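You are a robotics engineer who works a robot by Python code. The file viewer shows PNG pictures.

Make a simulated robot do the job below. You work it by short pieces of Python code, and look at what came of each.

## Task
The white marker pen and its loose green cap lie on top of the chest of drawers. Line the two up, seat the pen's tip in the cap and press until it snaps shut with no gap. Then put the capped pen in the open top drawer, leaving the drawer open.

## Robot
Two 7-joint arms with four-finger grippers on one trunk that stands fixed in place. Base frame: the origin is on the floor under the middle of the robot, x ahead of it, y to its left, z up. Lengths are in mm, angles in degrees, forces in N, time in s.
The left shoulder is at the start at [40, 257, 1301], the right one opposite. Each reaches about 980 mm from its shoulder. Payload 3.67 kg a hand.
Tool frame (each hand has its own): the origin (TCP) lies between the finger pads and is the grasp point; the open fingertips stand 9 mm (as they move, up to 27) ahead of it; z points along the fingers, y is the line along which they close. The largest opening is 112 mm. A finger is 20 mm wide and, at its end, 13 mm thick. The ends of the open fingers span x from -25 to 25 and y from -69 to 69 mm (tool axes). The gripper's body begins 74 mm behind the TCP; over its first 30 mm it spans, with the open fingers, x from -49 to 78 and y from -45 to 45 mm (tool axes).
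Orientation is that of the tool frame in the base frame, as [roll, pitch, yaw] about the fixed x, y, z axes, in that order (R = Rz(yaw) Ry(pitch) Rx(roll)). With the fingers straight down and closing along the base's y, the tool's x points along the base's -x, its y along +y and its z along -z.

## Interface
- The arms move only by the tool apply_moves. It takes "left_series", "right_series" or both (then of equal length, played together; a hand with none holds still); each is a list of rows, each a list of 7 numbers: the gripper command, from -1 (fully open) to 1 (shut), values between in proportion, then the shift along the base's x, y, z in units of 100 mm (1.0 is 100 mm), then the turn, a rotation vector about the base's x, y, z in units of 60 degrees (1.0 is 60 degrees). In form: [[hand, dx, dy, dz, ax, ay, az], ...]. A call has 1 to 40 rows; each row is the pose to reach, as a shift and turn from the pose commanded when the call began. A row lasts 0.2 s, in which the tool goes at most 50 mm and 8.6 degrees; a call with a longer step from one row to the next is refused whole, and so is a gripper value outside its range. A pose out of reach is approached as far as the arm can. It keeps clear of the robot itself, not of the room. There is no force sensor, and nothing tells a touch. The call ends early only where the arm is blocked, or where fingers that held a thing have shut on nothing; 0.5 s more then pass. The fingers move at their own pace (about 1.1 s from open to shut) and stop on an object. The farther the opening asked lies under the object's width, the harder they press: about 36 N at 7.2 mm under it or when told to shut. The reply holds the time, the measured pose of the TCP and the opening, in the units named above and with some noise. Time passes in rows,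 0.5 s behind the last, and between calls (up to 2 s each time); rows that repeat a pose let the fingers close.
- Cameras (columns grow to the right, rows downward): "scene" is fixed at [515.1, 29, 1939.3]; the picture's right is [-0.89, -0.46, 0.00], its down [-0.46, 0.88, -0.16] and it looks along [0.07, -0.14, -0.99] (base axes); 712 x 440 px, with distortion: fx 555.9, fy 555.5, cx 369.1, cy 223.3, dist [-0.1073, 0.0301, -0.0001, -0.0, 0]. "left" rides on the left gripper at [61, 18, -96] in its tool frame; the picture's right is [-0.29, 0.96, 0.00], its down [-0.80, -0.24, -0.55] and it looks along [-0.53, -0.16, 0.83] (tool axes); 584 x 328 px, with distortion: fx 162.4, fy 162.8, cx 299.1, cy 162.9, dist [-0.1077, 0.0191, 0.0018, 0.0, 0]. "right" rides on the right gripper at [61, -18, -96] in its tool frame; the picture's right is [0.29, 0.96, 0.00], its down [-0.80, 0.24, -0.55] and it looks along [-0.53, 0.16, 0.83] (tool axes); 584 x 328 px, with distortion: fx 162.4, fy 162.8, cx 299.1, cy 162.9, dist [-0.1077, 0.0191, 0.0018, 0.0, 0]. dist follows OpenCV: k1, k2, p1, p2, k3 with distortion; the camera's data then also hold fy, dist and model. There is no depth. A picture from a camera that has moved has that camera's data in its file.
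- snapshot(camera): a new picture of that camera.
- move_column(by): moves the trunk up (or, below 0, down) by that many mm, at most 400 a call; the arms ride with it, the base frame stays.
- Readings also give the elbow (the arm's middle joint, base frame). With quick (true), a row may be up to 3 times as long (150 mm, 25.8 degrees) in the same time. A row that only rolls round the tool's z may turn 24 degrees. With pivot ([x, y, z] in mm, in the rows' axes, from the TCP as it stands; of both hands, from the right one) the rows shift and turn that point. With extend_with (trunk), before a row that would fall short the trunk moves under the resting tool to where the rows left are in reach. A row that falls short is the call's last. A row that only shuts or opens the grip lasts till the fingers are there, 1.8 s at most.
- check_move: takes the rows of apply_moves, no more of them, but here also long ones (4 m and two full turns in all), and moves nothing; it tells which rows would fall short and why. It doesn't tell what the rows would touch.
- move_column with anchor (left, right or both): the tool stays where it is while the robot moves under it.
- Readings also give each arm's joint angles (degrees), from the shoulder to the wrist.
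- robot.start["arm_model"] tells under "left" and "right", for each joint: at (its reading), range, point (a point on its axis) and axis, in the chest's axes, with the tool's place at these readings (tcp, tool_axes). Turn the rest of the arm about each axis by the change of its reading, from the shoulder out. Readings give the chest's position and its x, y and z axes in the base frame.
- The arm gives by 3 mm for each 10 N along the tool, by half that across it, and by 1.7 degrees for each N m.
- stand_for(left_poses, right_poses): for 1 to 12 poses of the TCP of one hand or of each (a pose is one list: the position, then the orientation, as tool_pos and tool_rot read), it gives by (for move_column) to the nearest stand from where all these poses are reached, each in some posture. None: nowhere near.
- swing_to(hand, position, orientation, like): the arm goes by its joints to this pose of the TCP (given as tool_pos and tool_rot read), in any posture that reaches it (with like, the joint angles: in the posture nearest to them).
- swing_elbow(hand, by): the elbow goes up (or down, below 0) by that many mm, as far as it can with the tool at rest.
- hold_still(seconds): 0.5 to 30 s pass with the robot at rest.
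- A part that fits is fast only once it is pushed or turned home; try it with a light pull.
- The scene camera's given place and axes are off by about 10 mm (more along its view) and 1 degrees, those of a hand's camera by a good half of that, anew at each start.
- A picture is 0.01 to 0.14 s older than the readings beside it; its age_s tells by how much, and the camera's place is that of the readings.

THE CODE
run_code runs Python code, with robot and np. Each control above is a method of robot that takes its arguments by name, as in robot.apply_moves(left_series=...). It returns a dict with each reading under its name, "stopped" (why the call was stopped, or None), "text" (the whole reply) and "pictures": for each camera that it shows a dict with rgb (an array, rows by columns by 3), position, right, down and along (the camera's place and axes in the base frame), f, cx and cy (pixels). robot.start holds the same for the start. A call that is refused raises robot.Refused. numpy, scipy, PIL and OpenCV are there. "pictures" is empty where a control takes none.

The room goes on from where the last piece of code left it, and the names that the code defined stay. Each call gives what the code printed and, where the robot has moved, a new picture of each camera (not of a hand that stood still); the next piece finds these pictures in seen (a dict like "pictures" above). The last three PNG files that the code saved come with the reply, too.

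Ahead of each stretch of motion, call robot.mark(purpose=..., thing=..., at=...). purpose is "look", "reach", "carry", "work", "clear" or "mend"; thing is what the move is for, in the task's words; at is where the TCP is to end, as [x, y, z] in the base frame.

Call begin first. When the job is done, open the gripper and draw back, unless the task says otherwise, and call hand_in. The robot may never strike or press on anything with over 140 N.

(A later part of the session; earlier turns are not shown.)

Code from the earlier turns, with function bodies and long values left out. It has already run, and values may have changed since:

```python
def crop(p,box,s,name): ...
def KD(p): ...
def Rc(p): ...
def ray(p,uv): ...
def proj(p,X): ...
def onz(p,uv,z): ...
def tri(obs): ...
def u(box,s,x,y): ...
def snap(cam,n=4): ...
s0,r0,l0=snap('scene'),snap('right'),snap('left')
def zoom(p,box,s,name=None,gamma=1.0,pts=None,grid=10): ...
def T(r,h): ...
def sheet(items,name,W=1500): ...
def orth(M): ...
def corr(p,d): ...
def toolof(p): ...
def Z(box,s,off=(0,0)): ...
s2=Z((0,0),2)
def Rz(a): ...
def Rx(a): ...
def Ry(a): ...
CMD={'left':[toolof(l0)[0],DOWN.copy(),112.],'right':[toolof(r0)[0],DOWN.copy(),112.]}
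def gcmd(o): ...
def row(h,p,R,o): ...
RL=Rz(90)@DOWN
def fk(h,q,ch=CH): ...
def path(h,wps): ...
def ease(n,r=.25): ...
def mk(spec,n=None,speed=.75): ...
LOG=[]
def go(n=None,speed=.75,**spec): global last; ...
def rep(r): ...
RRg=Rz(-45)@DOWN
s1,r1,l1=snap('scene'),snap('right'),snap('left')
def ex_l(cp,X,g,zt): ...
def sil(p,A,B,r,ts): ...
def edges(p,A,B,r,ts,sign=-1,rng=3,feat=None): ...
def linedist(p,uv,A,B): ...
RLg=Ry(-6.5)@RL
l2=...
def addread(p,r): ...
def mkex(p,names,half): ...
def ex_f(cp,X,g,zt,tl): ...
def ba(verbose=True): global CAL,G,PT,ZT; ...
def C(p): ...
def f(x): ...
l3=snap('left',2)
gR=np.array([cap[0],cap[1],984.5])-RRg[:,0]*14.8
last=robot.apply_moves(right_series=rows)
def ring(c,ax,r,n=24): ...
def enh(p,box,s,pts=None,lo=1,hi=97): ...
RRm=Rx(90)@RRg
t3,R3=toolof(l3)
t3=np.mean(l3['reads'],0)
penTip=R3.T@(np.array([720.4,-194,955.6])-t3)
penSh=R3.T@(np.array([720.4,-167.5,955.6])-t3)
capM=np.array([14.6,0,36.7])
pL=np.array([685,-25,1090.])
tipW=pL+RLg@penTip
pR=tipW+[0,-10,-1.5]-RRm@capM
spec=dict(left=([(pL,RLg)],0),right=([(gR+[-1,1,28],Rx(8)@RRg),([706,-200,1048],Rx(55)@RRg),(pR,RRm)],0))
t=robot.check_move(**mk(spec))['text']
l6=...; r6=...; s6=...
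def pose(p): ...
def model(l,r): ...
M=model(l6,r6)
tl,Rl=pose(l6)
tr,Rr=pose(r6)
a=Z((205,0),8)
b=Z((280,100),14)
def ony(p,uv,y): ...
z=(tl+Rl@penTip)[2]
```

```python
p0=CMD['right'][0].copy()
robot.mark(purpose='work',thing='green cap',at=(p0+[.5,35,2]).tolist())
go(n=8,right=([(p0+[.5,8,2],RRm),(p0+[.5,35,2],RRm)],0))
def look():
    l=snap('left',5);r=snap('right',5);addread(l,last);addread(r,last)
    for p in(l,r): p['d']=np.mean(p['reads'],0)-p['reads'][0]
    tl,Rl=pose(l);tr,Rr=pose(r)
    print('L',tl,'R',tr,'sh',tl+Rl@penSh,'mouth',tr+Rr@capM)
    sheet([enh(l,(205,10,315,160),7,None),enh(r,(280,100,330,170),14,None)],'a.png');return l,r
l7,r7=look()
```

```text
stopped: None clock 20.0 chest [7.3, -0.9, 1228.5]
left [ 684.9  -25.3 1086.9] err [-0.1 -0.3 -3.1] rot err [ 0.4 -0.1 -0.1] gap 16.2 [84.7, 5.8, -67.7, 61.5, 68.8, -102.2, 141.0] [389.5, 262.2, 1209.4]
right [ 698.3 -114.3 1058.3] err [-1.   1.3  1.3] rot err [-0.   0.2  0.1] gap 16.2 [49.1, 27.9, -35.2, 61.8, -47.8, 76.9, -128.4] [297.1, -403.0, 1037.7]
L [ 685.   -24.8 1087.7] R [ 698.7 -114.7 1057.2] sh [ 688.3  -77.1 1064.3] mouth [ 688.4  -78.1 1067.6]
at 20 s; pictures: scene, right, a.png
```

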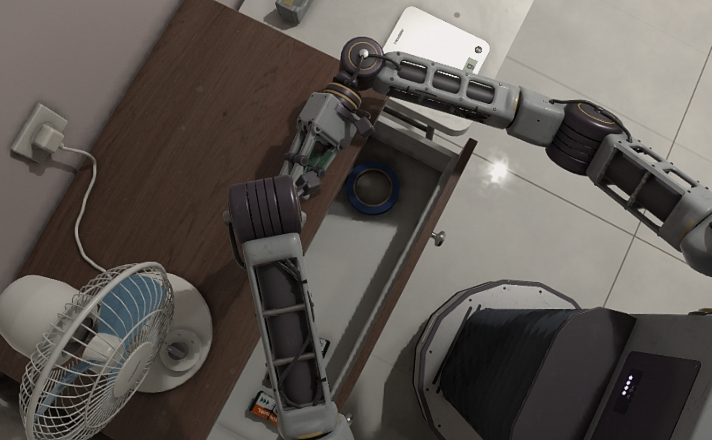

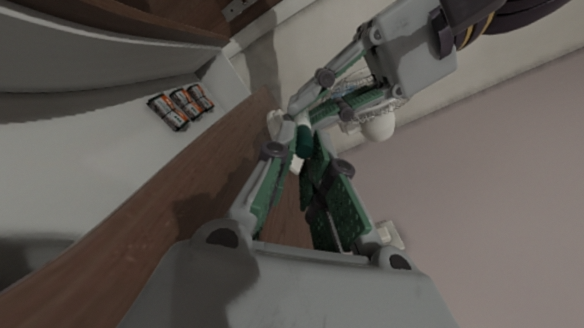

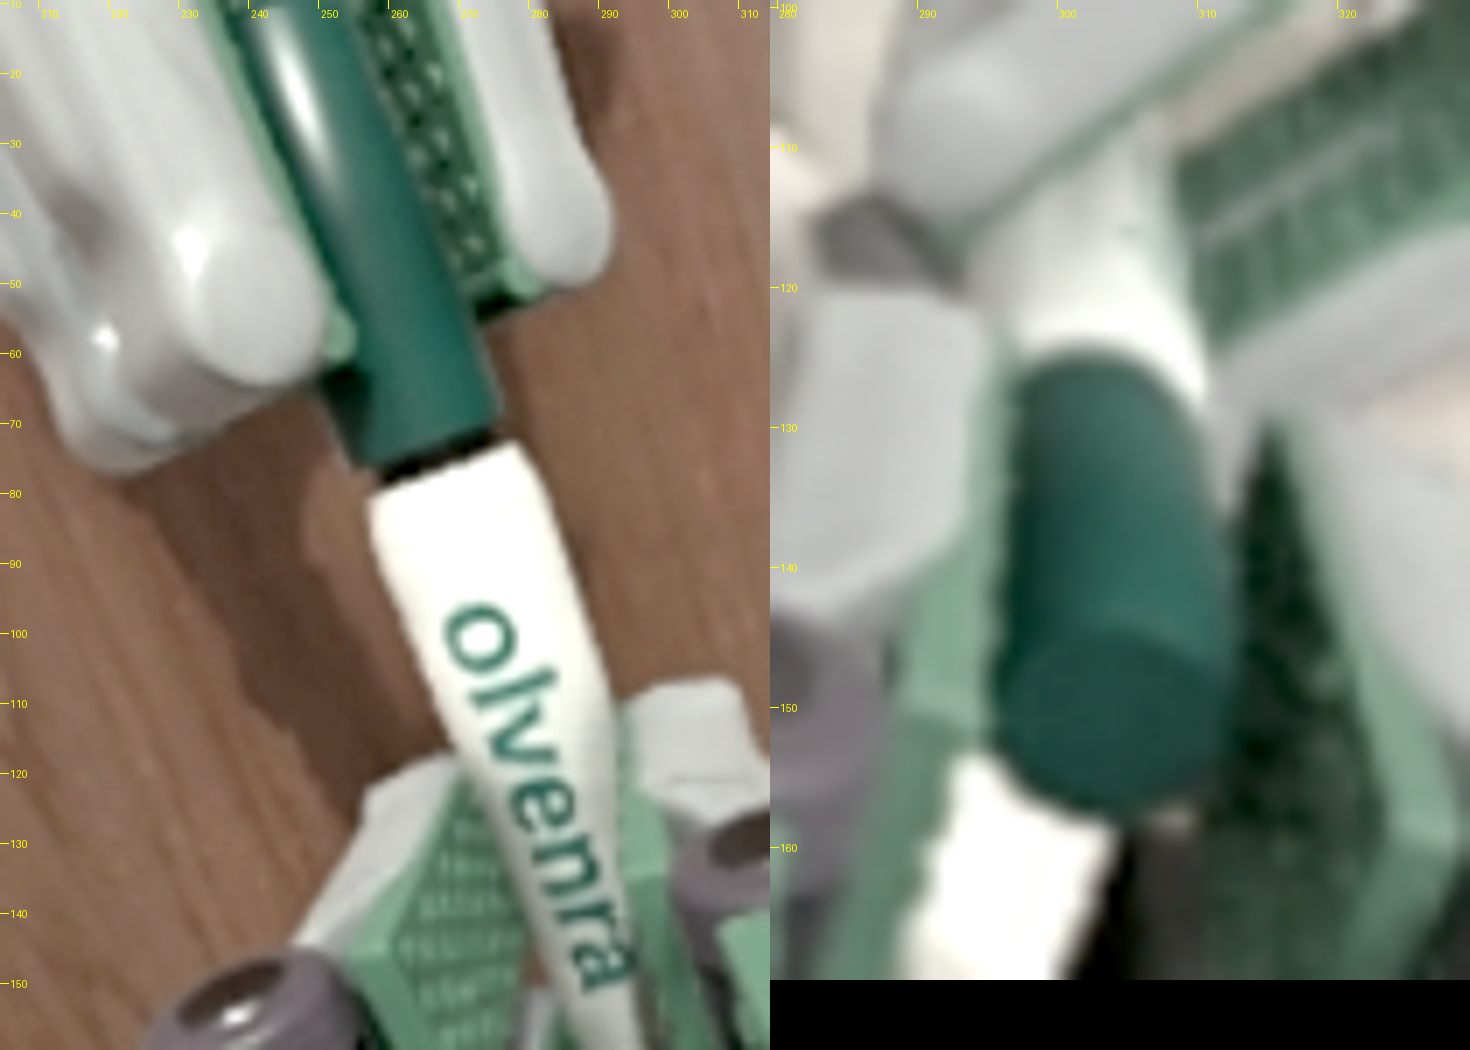

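```python
p1=CMD['right'][0].copy()
robot.mark(purpose='work',thing='green cap',at=(p1+[0,12,-.5]).tolist())
go(n=6,right=([(p1+[0,12,-.5],RRm)],0))
l8,r8=look()
```

```text
stopped: None clock 21.5 chest [7.3, -0.9, 1228.5]
left [ 686.7  -20.8 1087.3] err [ 1.7  4.2 -2.7] rot err [ 0.8 -0.1  0.3] gap 16.4 [84.8, 6.0, -67.9, 61.5, 68.6, -102.5, 141.0] [392.4, 260.3, 1209.6]
right [ 698.4 -108.  1055.9] err [-0.9 -4.4 -0.6] rot err [0.4 0.3 0. ] gap 16.2 [49.1, 27.3, -35.3, 61.7, -48.0, 76.5, -128.5] [299.8, -403.3, 1037.7]
L [ 687.   -19.9 1087.9] R [ 698.6 -108.8 1054.9] sh [ 690.5  -71.9 1064. ] mouth [ 688.3  -72.2 1065.4]
at 22 s; pictures: scene, right, left, a.png
```

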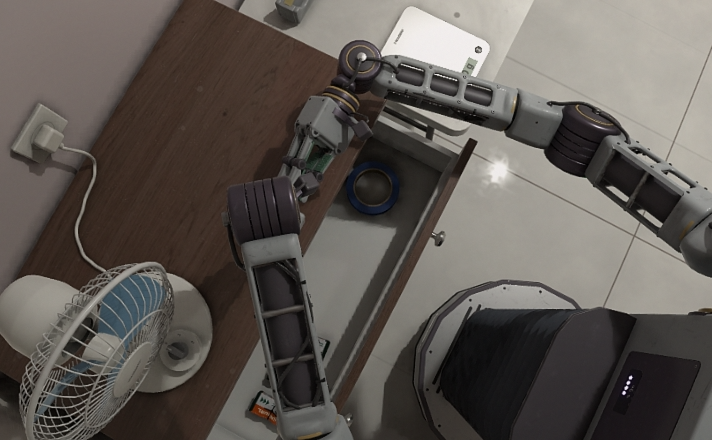

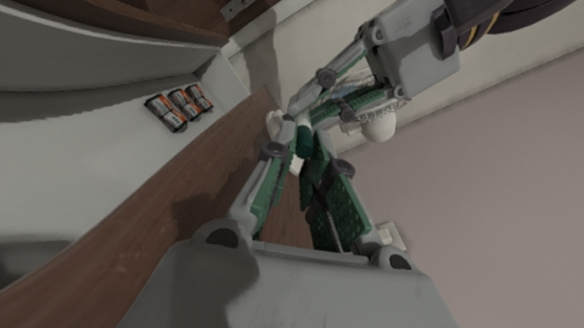

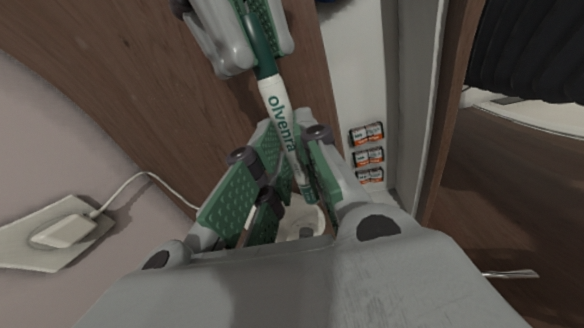

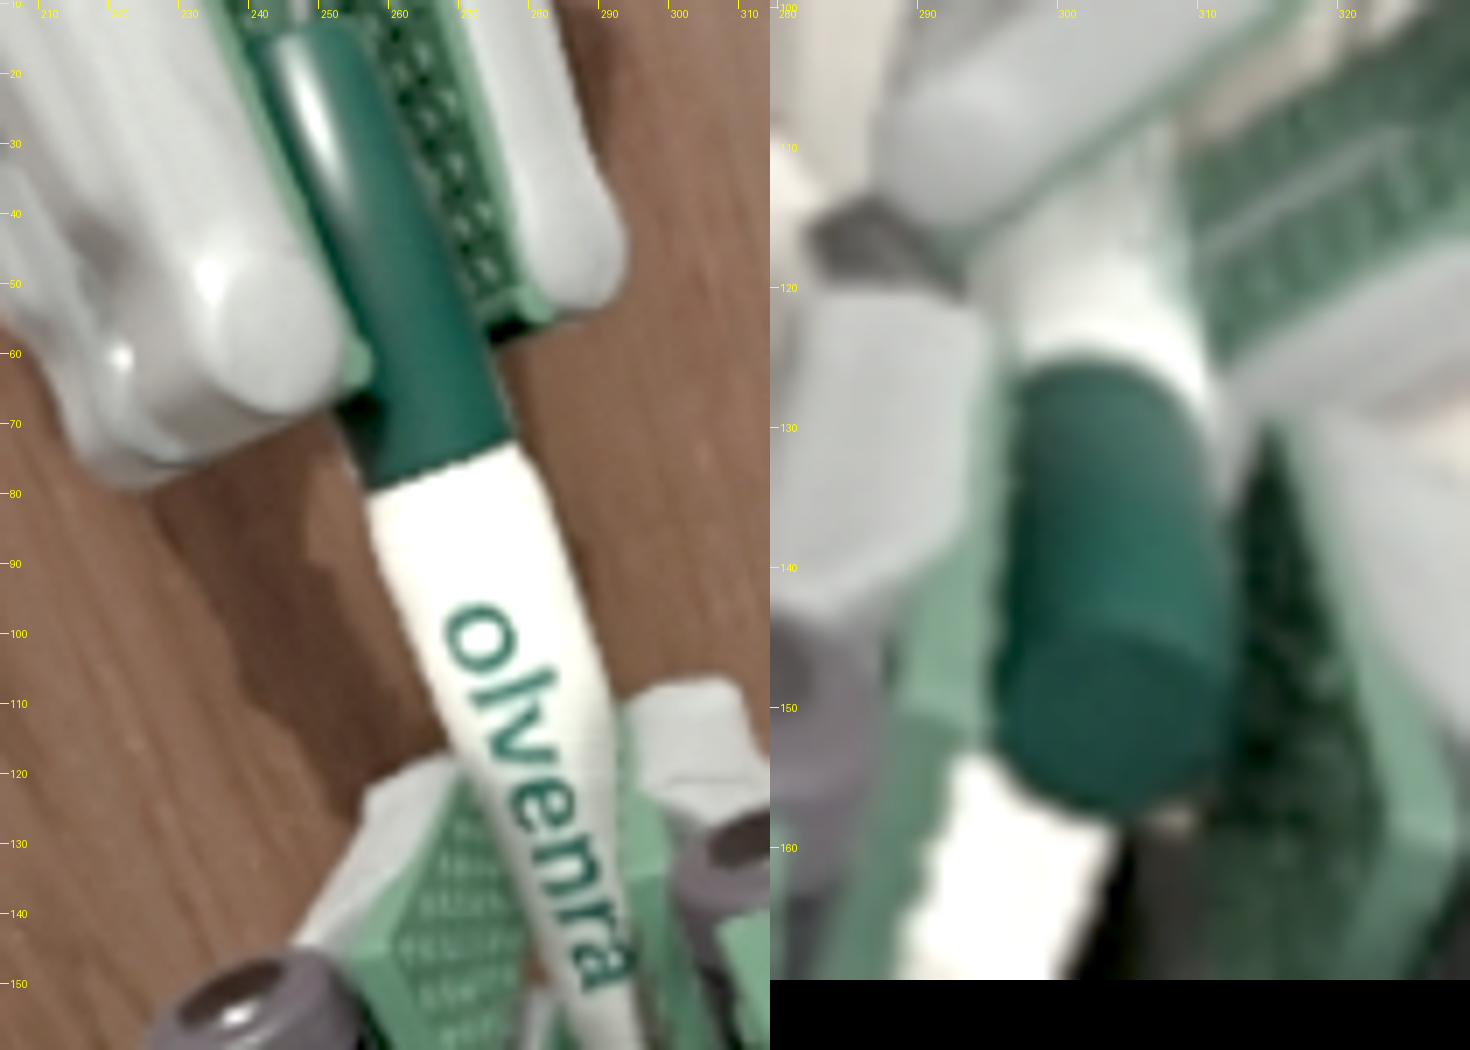

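```python
robot.mark(purpose='work',thing='green cap',at=(p1+[0,-2,-.5]).tolist())
go(n=5,right=([(p1+[0,-2,-.5],RRm)],0))
l9,r9=look()
sheet([enh(p,(248,58,288,92),12) for p in(l7,l8,l9)],'b.png')
```

```text
stopped: None clock 22.8 chest [7.3, -1.0, 1228.5]
left [ 685.3  -25.3 1088. ] err [ 0.3 -0.3 -2. ] rot err [ 0.2 -0.1  0.1] gap 16.4 [84.7, 5.7, -67.7, 61.5, 68.8, -102.0, 141.2] [392.8, 261.4, 1206.9]
right [ 699.9 -114.5 1058.1] err [0.6 3.1 1.6] rot err [0.1 0.2 0.1] gap 16.2 [49.0, 27.9, -35.1, 61.9, -47.9, 76.8, -128.4] [297.6, -403.4, 1037.2]
L [ 685.4  -26.3 1088.7] R [ 699.1 -115.1 1057. ] sh [ 688.8  -78.6 1065.4] mouth [ 688.7  -78.5 1067.4]
at 23 s; pictures: scene, right, left, a.png, b.png
```

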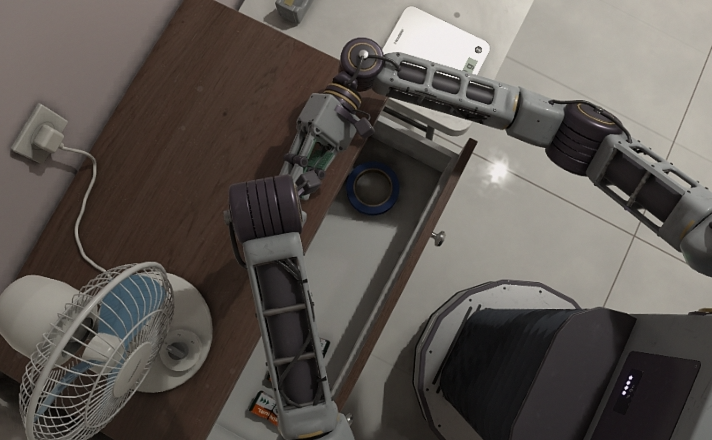

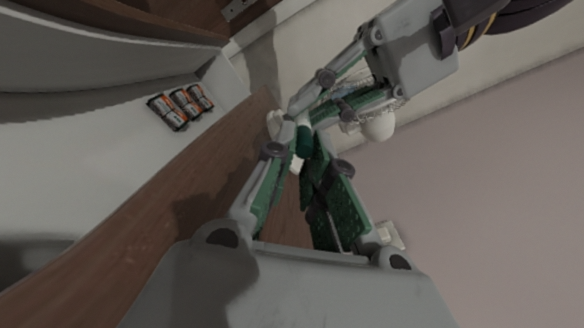

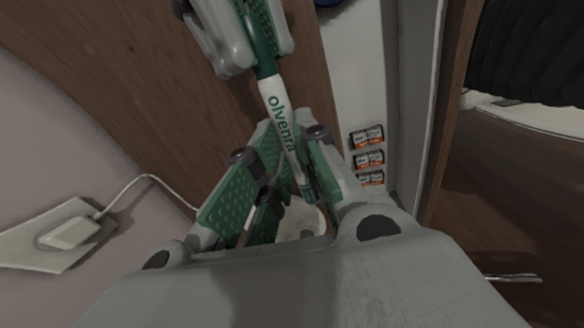

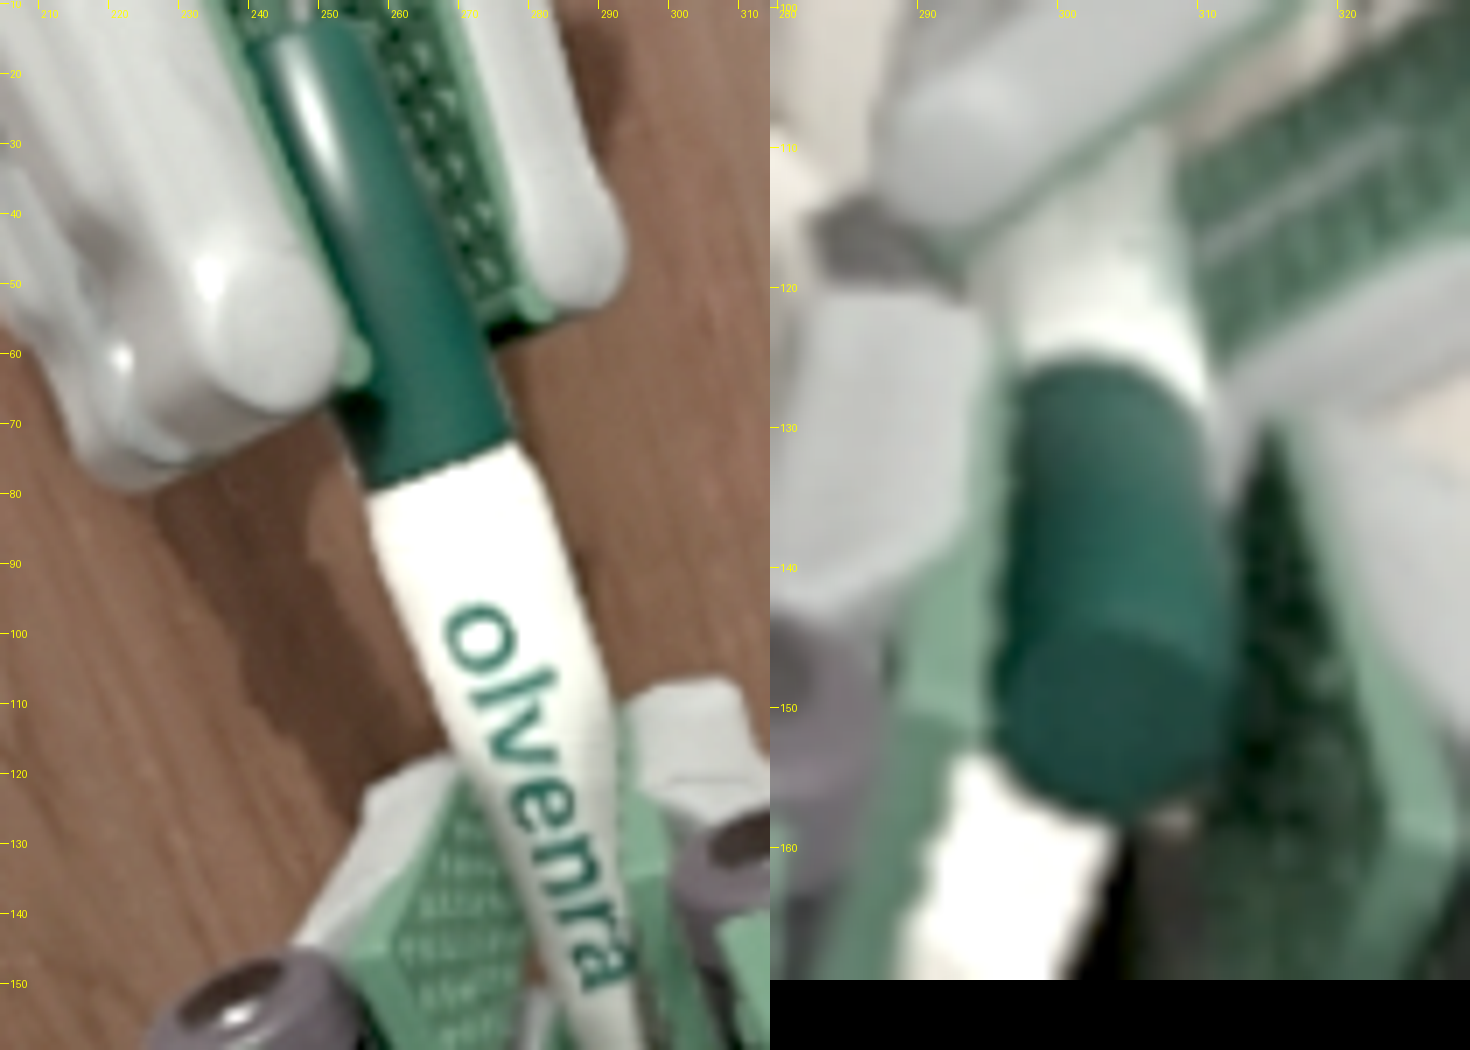

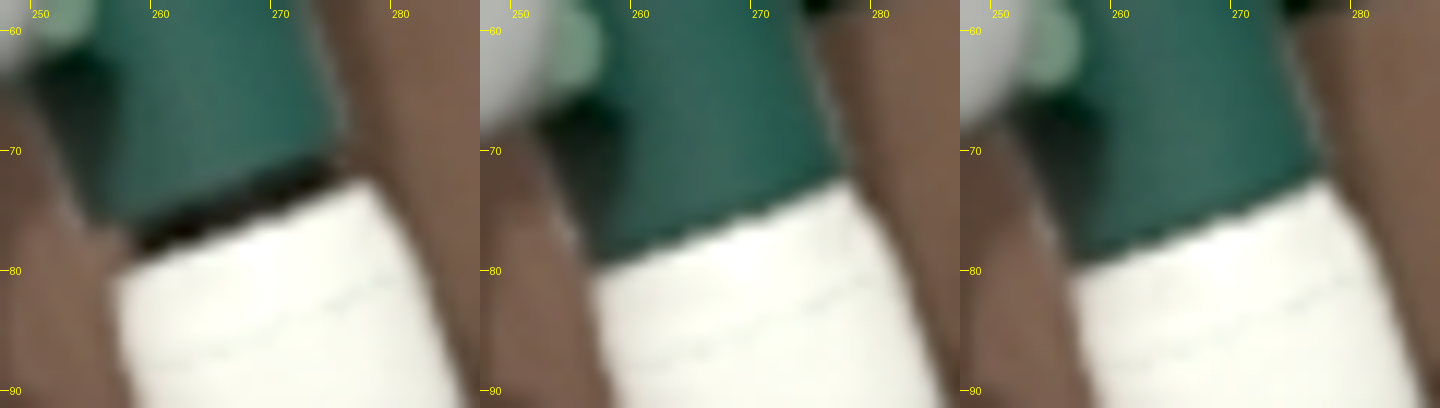

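```python
pB=p1+[-10,-120,35]
robot.mark(purpose='clear',thing='green cap',at=pB.tolist())
pre=[[1,0,.03,0,0,0,0],[gcmd(45),0,.03,0,0,0,0]]
rows=mk(dict(right=([(p1+[0,-40,1],RRm),(pB,RRm)],60)),n=6)['right_series']
t=robot.check_move(right_series=pre+rows)['text'];print(t)
if 'short' not in t:
    last=robot.apply_moves(right_series=pre+rows);LOG.append(last);CMD['right']=[pB,RRm,60];rep(last)
    l10,r10=look();s10=snap('scene')
    print('shadow corner',tri([(C(s0),s2(821,396)),(C(r0),u((200,40),4,499,278)),(C(l0),u((0,0),3,430,274))]))
    zoom(l10,(290,0,480,240),5,'b.png',.7,grid=20)
    zoom(r10,(120,0,520,200),4,'c.png',.6,grid=20)
```

```text
every row is in reach
stopped: None clock 25.2 chest [7.8, -1.5, 1228.1]
left [ 685.4  -24.7 1087. ] err [ 0.4  0.3 -3. ] rot err [ 0.3 -0.  -0.1] gap 16.4 [84.7, 5.9, -67.7, 61.6, 68.8, -102.2, 140.9] [395.7, 263.9, 1209.5]
right [ 688.6 -233.7 1093.3] err [-0.7  1.9  1.3] rot err [0.2 0.3 0.1] gap 59.6 [50.4, 36.2, -30.6, 59.1, -44.0, 87.1, -126.9] [283.2, -451.9, 1063.7]
L [ 685.3  -24.9 1088. ] R [ 689.2 -234.5 1092.7] sh [ 688.4  -77.1 1064.5] mouth [ 678.8 -197.9 1103.2]
shadow corner (array([ 523.3, -231.6,  765.3]), [1.5, 4.5, 5.0])
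at 25 s; pictures: scene, right, a.png, b.png, c.png
```

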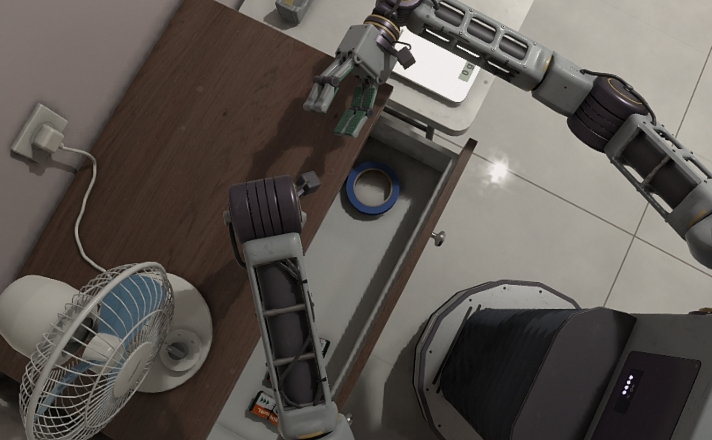

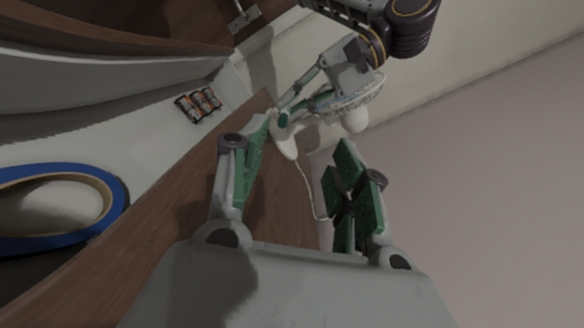

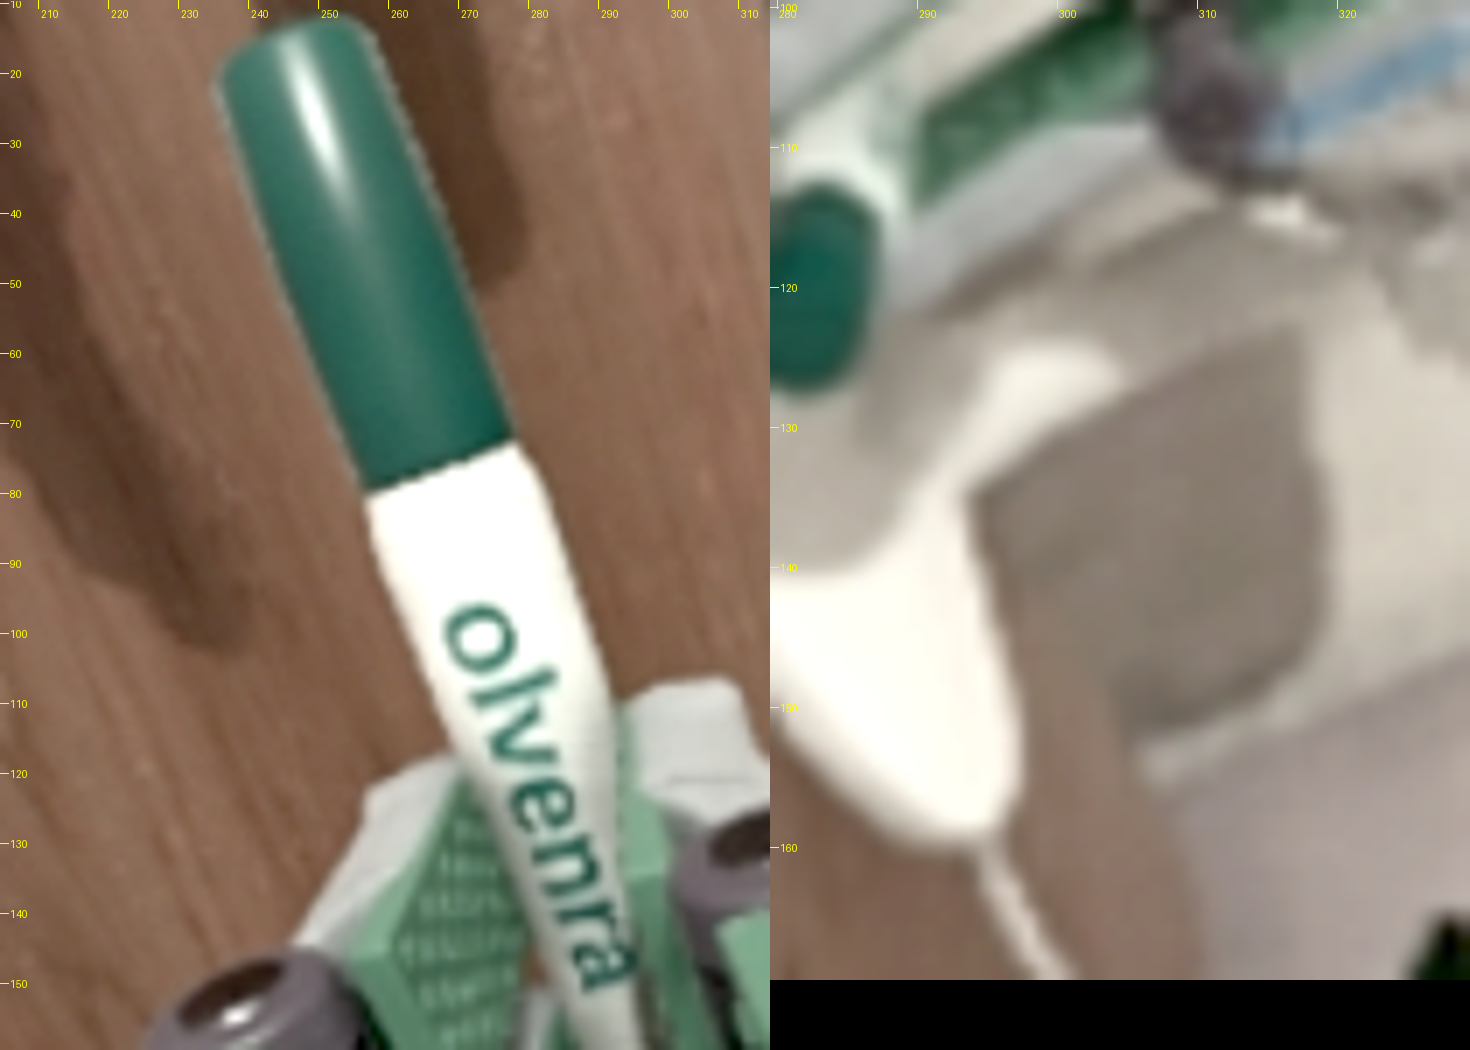

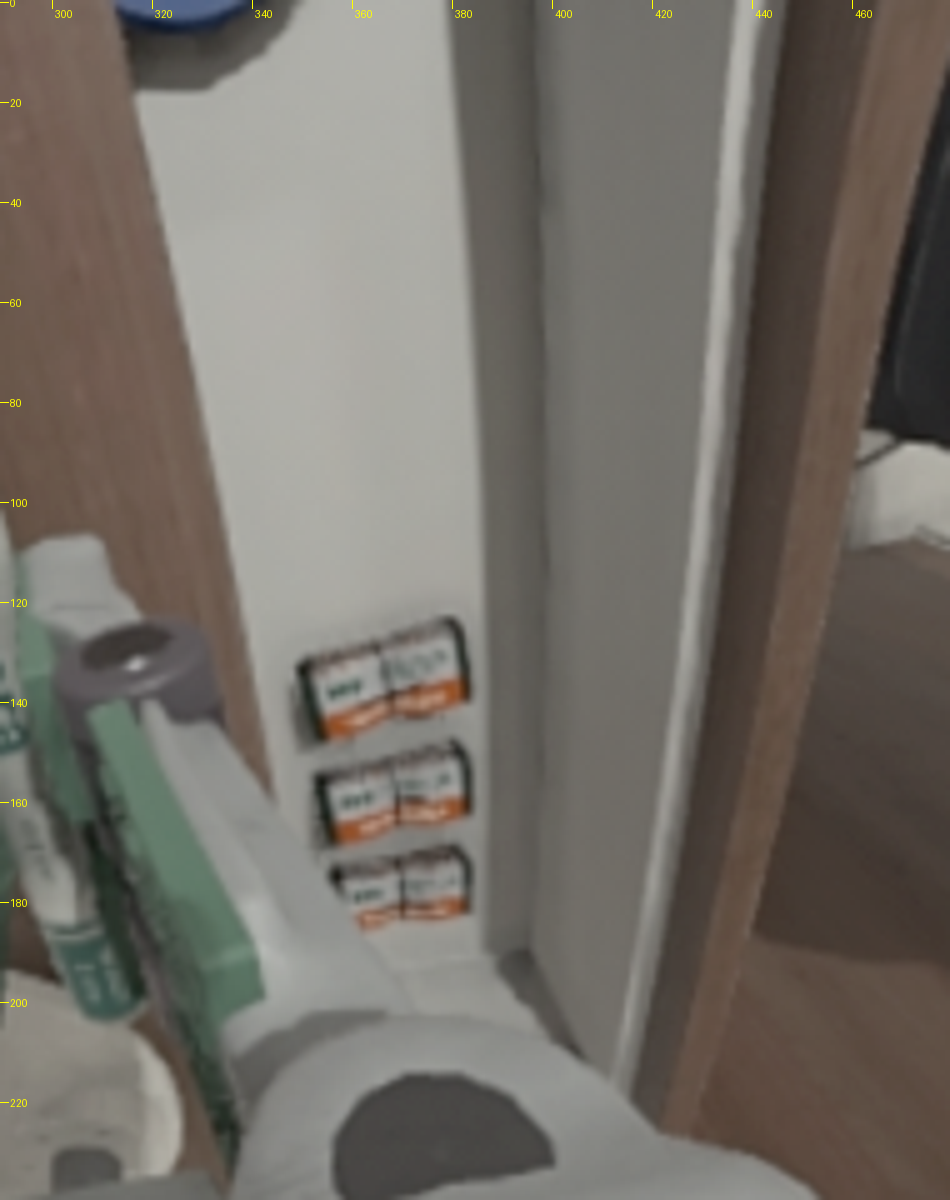

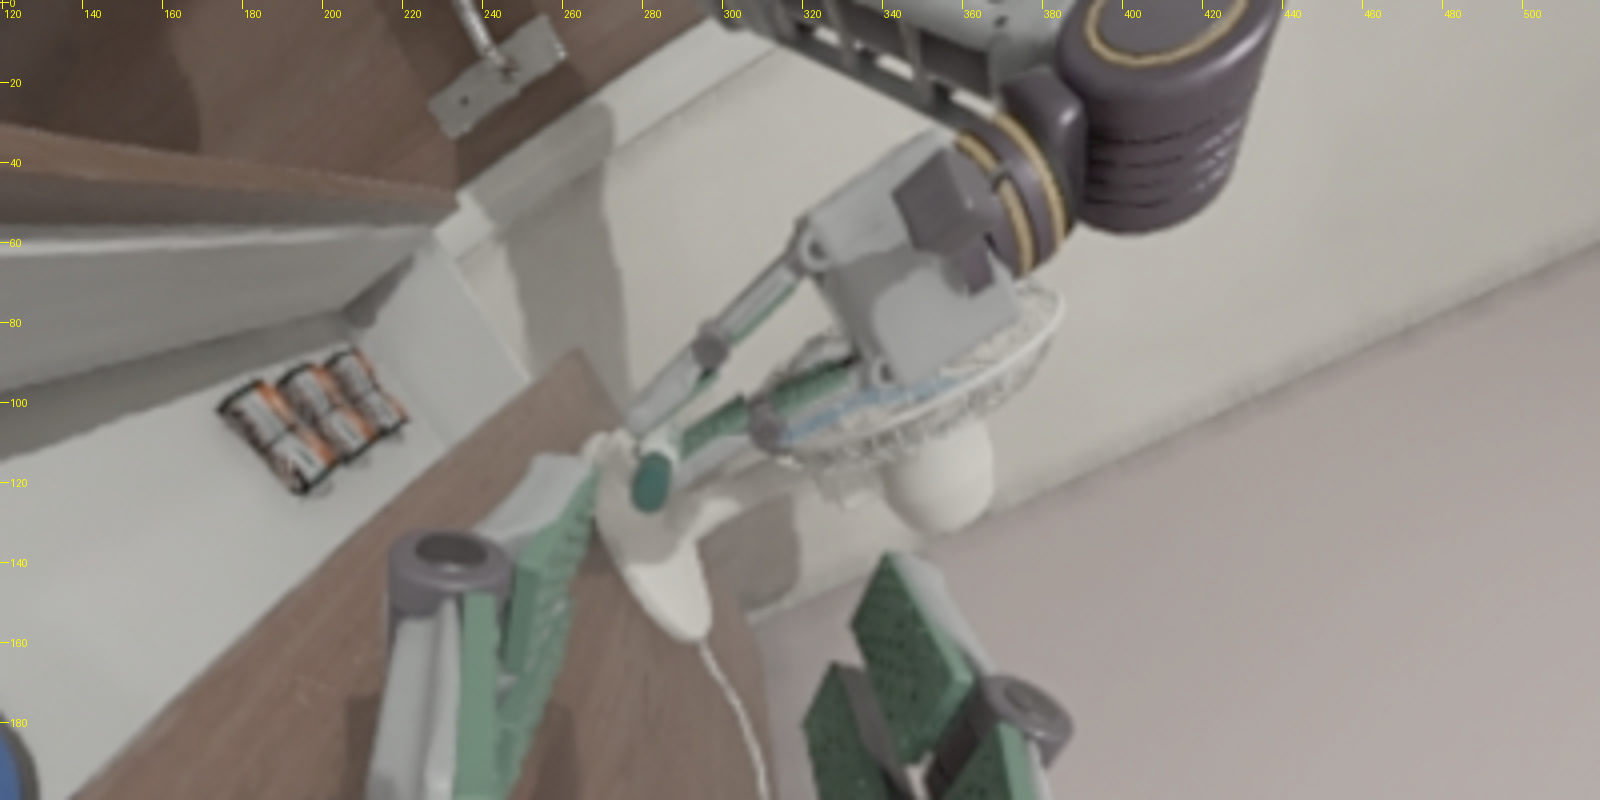

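```python
a=Z((290,0),5);b=Z((120,0),4);c=Z((0,0),3)
def yline(obs):
    A=[];B=[]
    for p,uv in obs:
        o,d=ray(C(p),uv);n=np.array([d[2],-d[0]]);n/=np.linalg.norm(n);A.append(n);B.append(n@o[[0,2]])
    x=np.linalg.lstsq(np.array(A),np.array(B),rcond=None)[0];return x,np.array(A)@x-B
FL=[(l10,a(*q)) for q in((533,100),(548,500),(540,800),(528,950))]+[(r10,b(*q)) for q in((0,392),(340,312))]+[(l0,c(355,277))]
print('floor line',yline(FL))
print('wall top inner',yline([(l10,a(*q)) for q in((728,100),(694,500),(622,1050))]+[(r10,b(*q)) for q in((0,255),(300,243))]+[(l0,c(205,297)),(r0,u((200,40),4,427,238))]))
print('corner',tri([(C(l10),a(528,950)),(C(r10),b(340,312)),(C(r0),u((200,40),4,1022,455))]))
RLd=Ry(-2)@RL
pD=np.array([568,-5,835.])
spec=dict(left=([([590,-10,1050],RLd),([568,-5,980],RLd),(pD,RLd)],0))
print(robot.check_move(**mk(spec,speed=.6))['text']);print(np.array(mk(spec,speed=.6)['left_series'])[:,1:4]*100+CMD['left'][0])
```

```text
floor line (array([492.4, 775.5]), array([-0.3, -1.9, -1. ,  1.4, -0.9,  3.1, -0.5]))
wall top inner (array([489.4, 895.2]), array([-0.7,  0.2, -1.4,  0.5,  1.8, -0.5,  0.2]))
corner (array([505.5, 335.4, 795.6]), [7.4, 9.4, 6.6])
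every row is in reach
[[ 674.7  -23.5 1089.3]
 [ 655.4  -20.6 1086.1]
 [ 629.8  -16.7 1078. ]
 [ 605.9  -12.9 1064.8]
 [ 589.6   -9.9 1049.5]
 [ 577.8   -7.3 1026.6]
 [ 569.5   -5.4  996.9]
 [ 568.    -5.   968.5]
 [ 568.    -5.   940.9]
 [ 568.    -5.   913. ]
 [ 568.    -5.   884.8]
 [ 568.    -5.   860.2]
 [ 568.    -5.   843.5]
 [ 568.    -5.   835. ]]
at 25 s; pictures: scene
```

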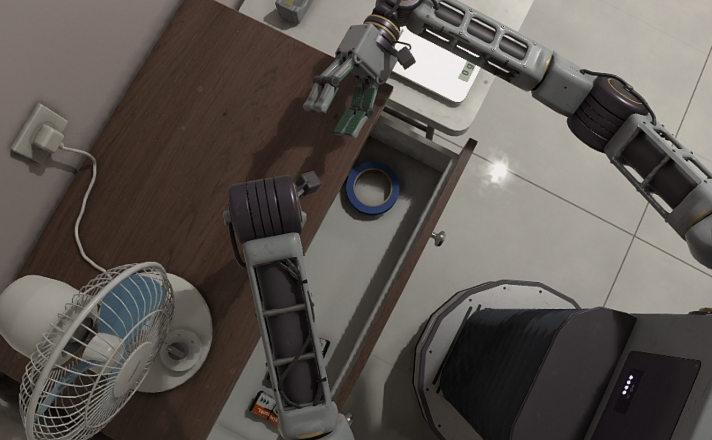

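```python
pD=np.array([570,-5,835.])
robot.mark(purpose='carry',thing='capped pen',at=[570,-5,805])
go(speed=.65,left=([([592,-10,1050],RLd),([570,-5,980],RLd),(pD,RLd)],0))
l11=snap('left',6);addread(l11,last);l11['d']=np.mean(l11['reads'],0)-l11['reads'][0];print(l11['reads'])
enh(l11,(120,0,520,260),4).save('a.png')
```

```text
stopped: None clock 28.2 chest [7.3, -0.6, 1229.8]
left [570.2  -5.6 831.4] err [ 0.2 -0.6 -3.6] rot err [ 0.   0.3 -0.1] gap 16.2 [61.5, 18.1, -77.2, 83.3, 61.1, -88.7, 152.1] [345.9, 335.6, 1071.1]
right [ 689.6 -234.2 1092.7] err [0.3 1.4 0.7] rot err [0.3 0.3 0.1] gap 59.6 [50.4, 36.1, -30.6, 58.9, -44.0, 87.3, -127.1] [282.8, -449.4, 1066.4]
[array([569.9,  -6.2, 832.9]), array([570.2,  -5.6, 831.4])]
at 28 s; pictures: scene, left, a.png
```

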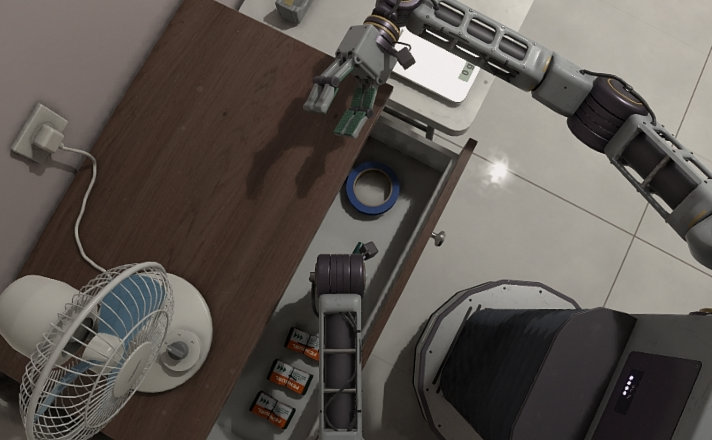

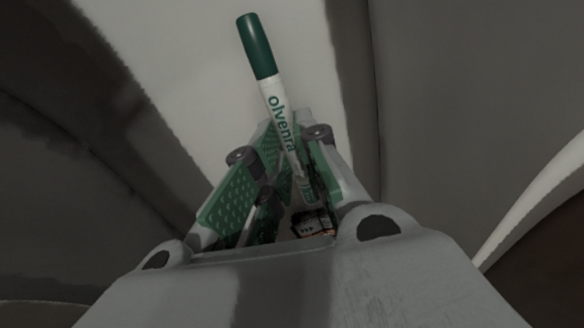

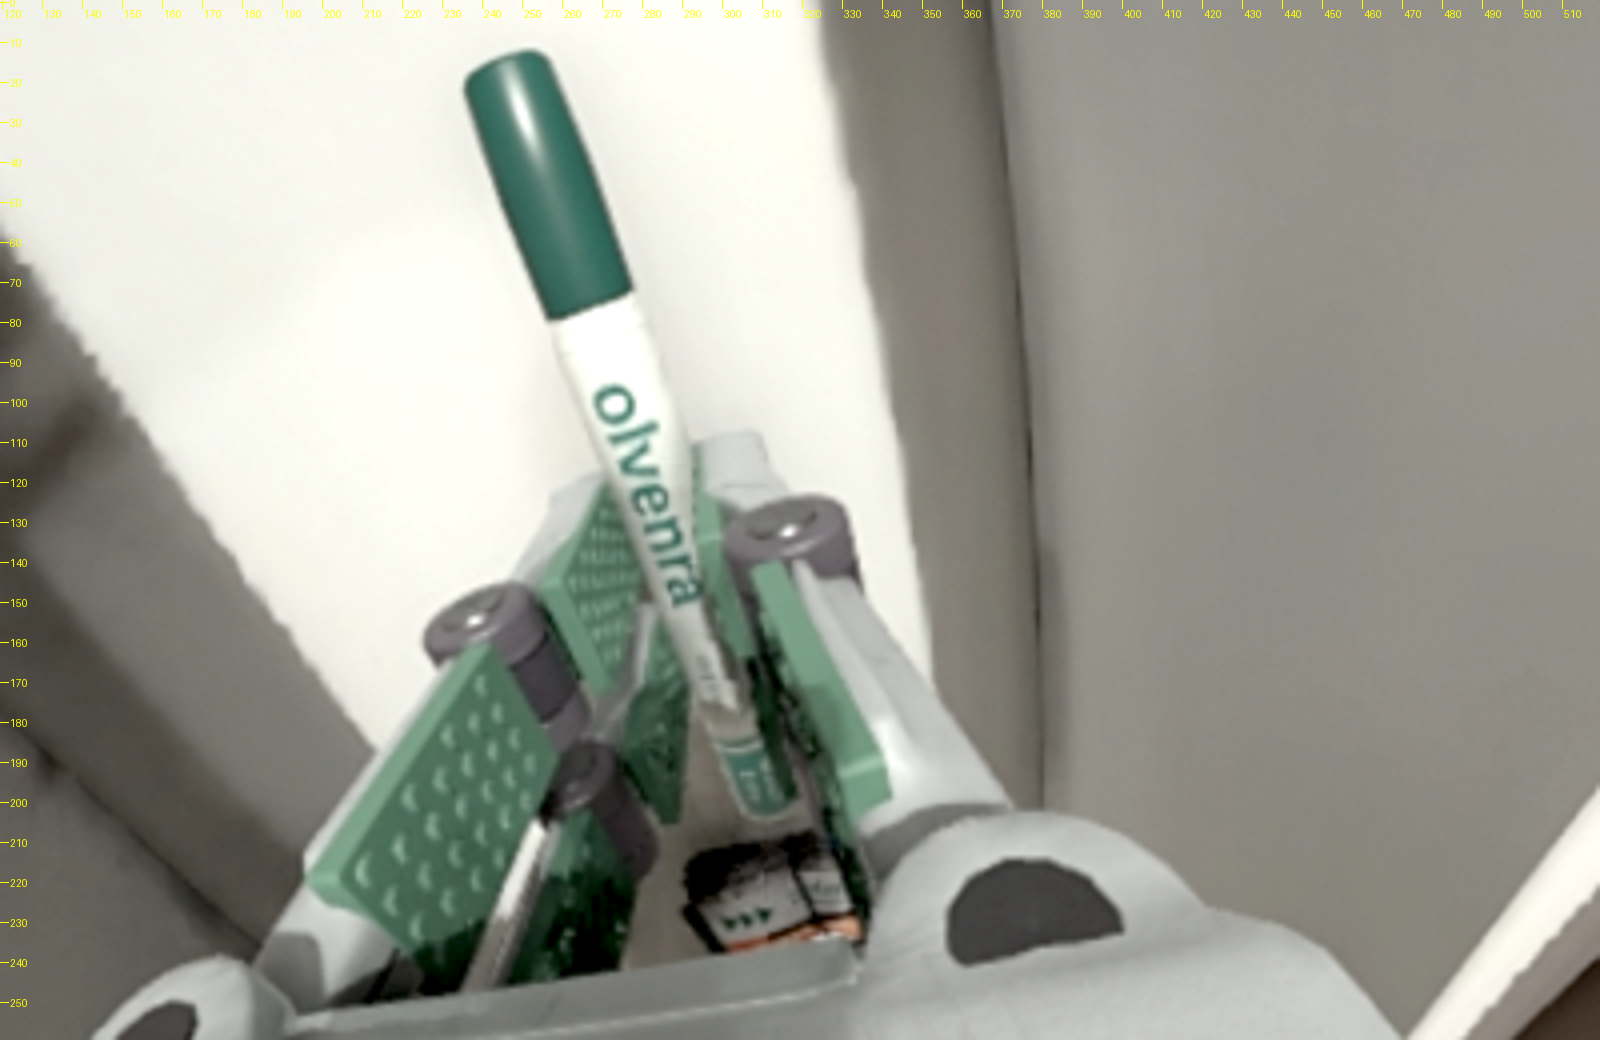

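```python
d=Z((120,0),4)
F2=[(l11,d(*q)) for q in((1002,130),(1018,290),(1030,460),(1038,630),(1042,780))]
print(yline(F2+FL[:4]));print(yline(F2+FL))
print('shadow',yline([(l11,d(*q)) for q in((848,160),(893,420),(928,620))]+[(l10,a(*q)) for q in((453,100),(473,350),(485,580))]))
sheet([enh(p,(370,0,470,250),4) for p in(l1,l2,l10)],'a.png')
```

```text
(array([480.6, 747.4]), array([-0.4, -0.3, -0. ,  0.2,  0.1,  0.3, -1.4, -0.4,  2.1]))
(array([491.5, 775. ]), array([-1.2, -1.1, -0.9, -0.7, -0.8,  0.4, -1.2, -0.3,  2.1, -0.2,  3.7,
        0.3]))
shadow (array([519.7, 769.8]), array([-0.4,  0.5, -0.1,  0.4,  0. , -0.4]))
at 28 s; pictures: a.png
```

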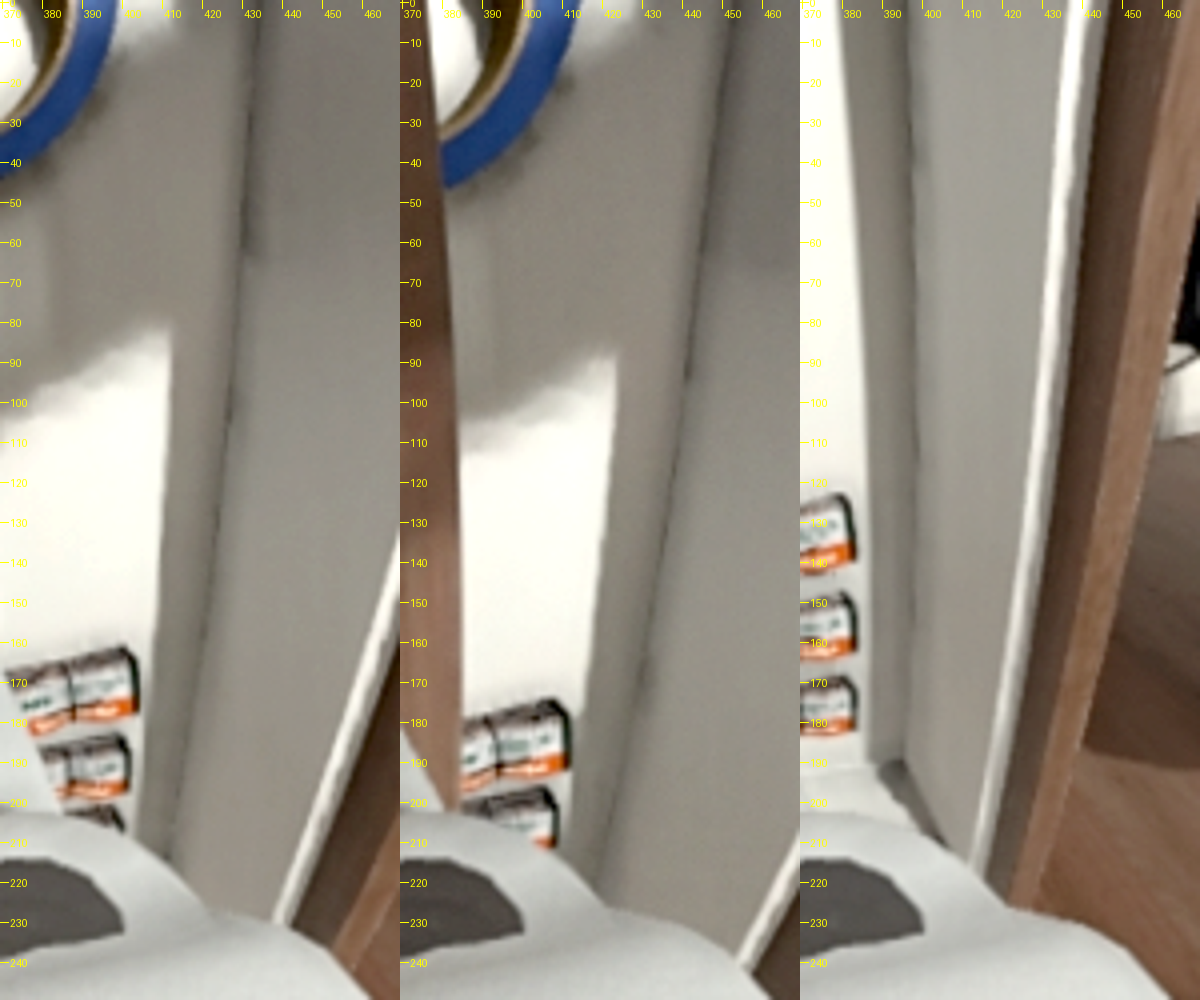

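```python
e=Z((370,0),4);f_=Z((370,0),4,(400,0))
F3=[(l1,e(*q)) for q in((250,120),(243,260),(229,410),(218,520),(204,635))]+[(l2,f_(*q)) for q in((715,130),(702,260),(689,370),(667,530),(647,670))]
print(yline(F2+F3));print(yline(F2+F3+FL))
print('shadow',yline([(l11,d(*q)) for q in((848,160),(893,420),(928,620))]+[(l1,e(*q)) for q in((170,380),(162,520),(153,620))]+[(l2,f_(*q)) for q in((615,400),(600,540),(586,670))]))
```

```text
(array([489. , 770.7]), array([-0.4, -0.3, -0. ,  0.1,  0.1,  0.1, -0.7,  0.5,  0.7,  0.7,  0.8,
        0. ,  0.1,  0.1, -1.8]))
(array([491.2, 774.4]), array([-1.2, -1.2, -0.9, -0.7, -0.8, -0.1, -0.9,  0.3,  0.5,  0.5,  1. ,
        0.2,  0.2,  0.2, -1.6,  0.3, -1.3, -0.3,  2. , -0.2,  3.7,  0.4]))
shadow (array([519.1, 766.4]), array([-0.3,  0.5, -0.1, -1.1, -0.3,  0.8, -0.7,  0.7,  0.4]))
at 28 s; pictures: none, as the robot has not moved
```

```python
robot.mark(purpose='carry',thing='capped pen',at=[570,-5,801])
go(n=5,left=([(pD+[0,0,-32],RLd)],0))
l12=snap('left',4);addread(l12,last);print(l12['reads'])
sheet([enh(p,(215,0,395,240),4) for p in(l11,l12)],'a.png')
```

```text
stopped: None clock 29.6 chest [7.3, -0.7, 1229.8]
left [569.8  -4.2 798.6] err [-0.2  0.8 -4.4] rot err [ 0.2 -0.  -0.1] gap 16.2 [59.4, 17.4, -78.2, 81.0, 59.0, -86.1, 151.2] [338.2, 332.7, 1058.3]
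right [ 689.7 -234.1 1092.6] err [0.4 1.5 0.6] rot err [0.3 0.3 0.1] gap 59.6 [50.4, 36.1, -30.6, 58.9, -44.0, 87.3, -127.1] [282.8, -449.4, 1066.4]
[array([570.6,  -4.2, 800.8]), array([569.8,  -4.2, 798.6])]
at 30 s; pictures: scene, left, a.png
```

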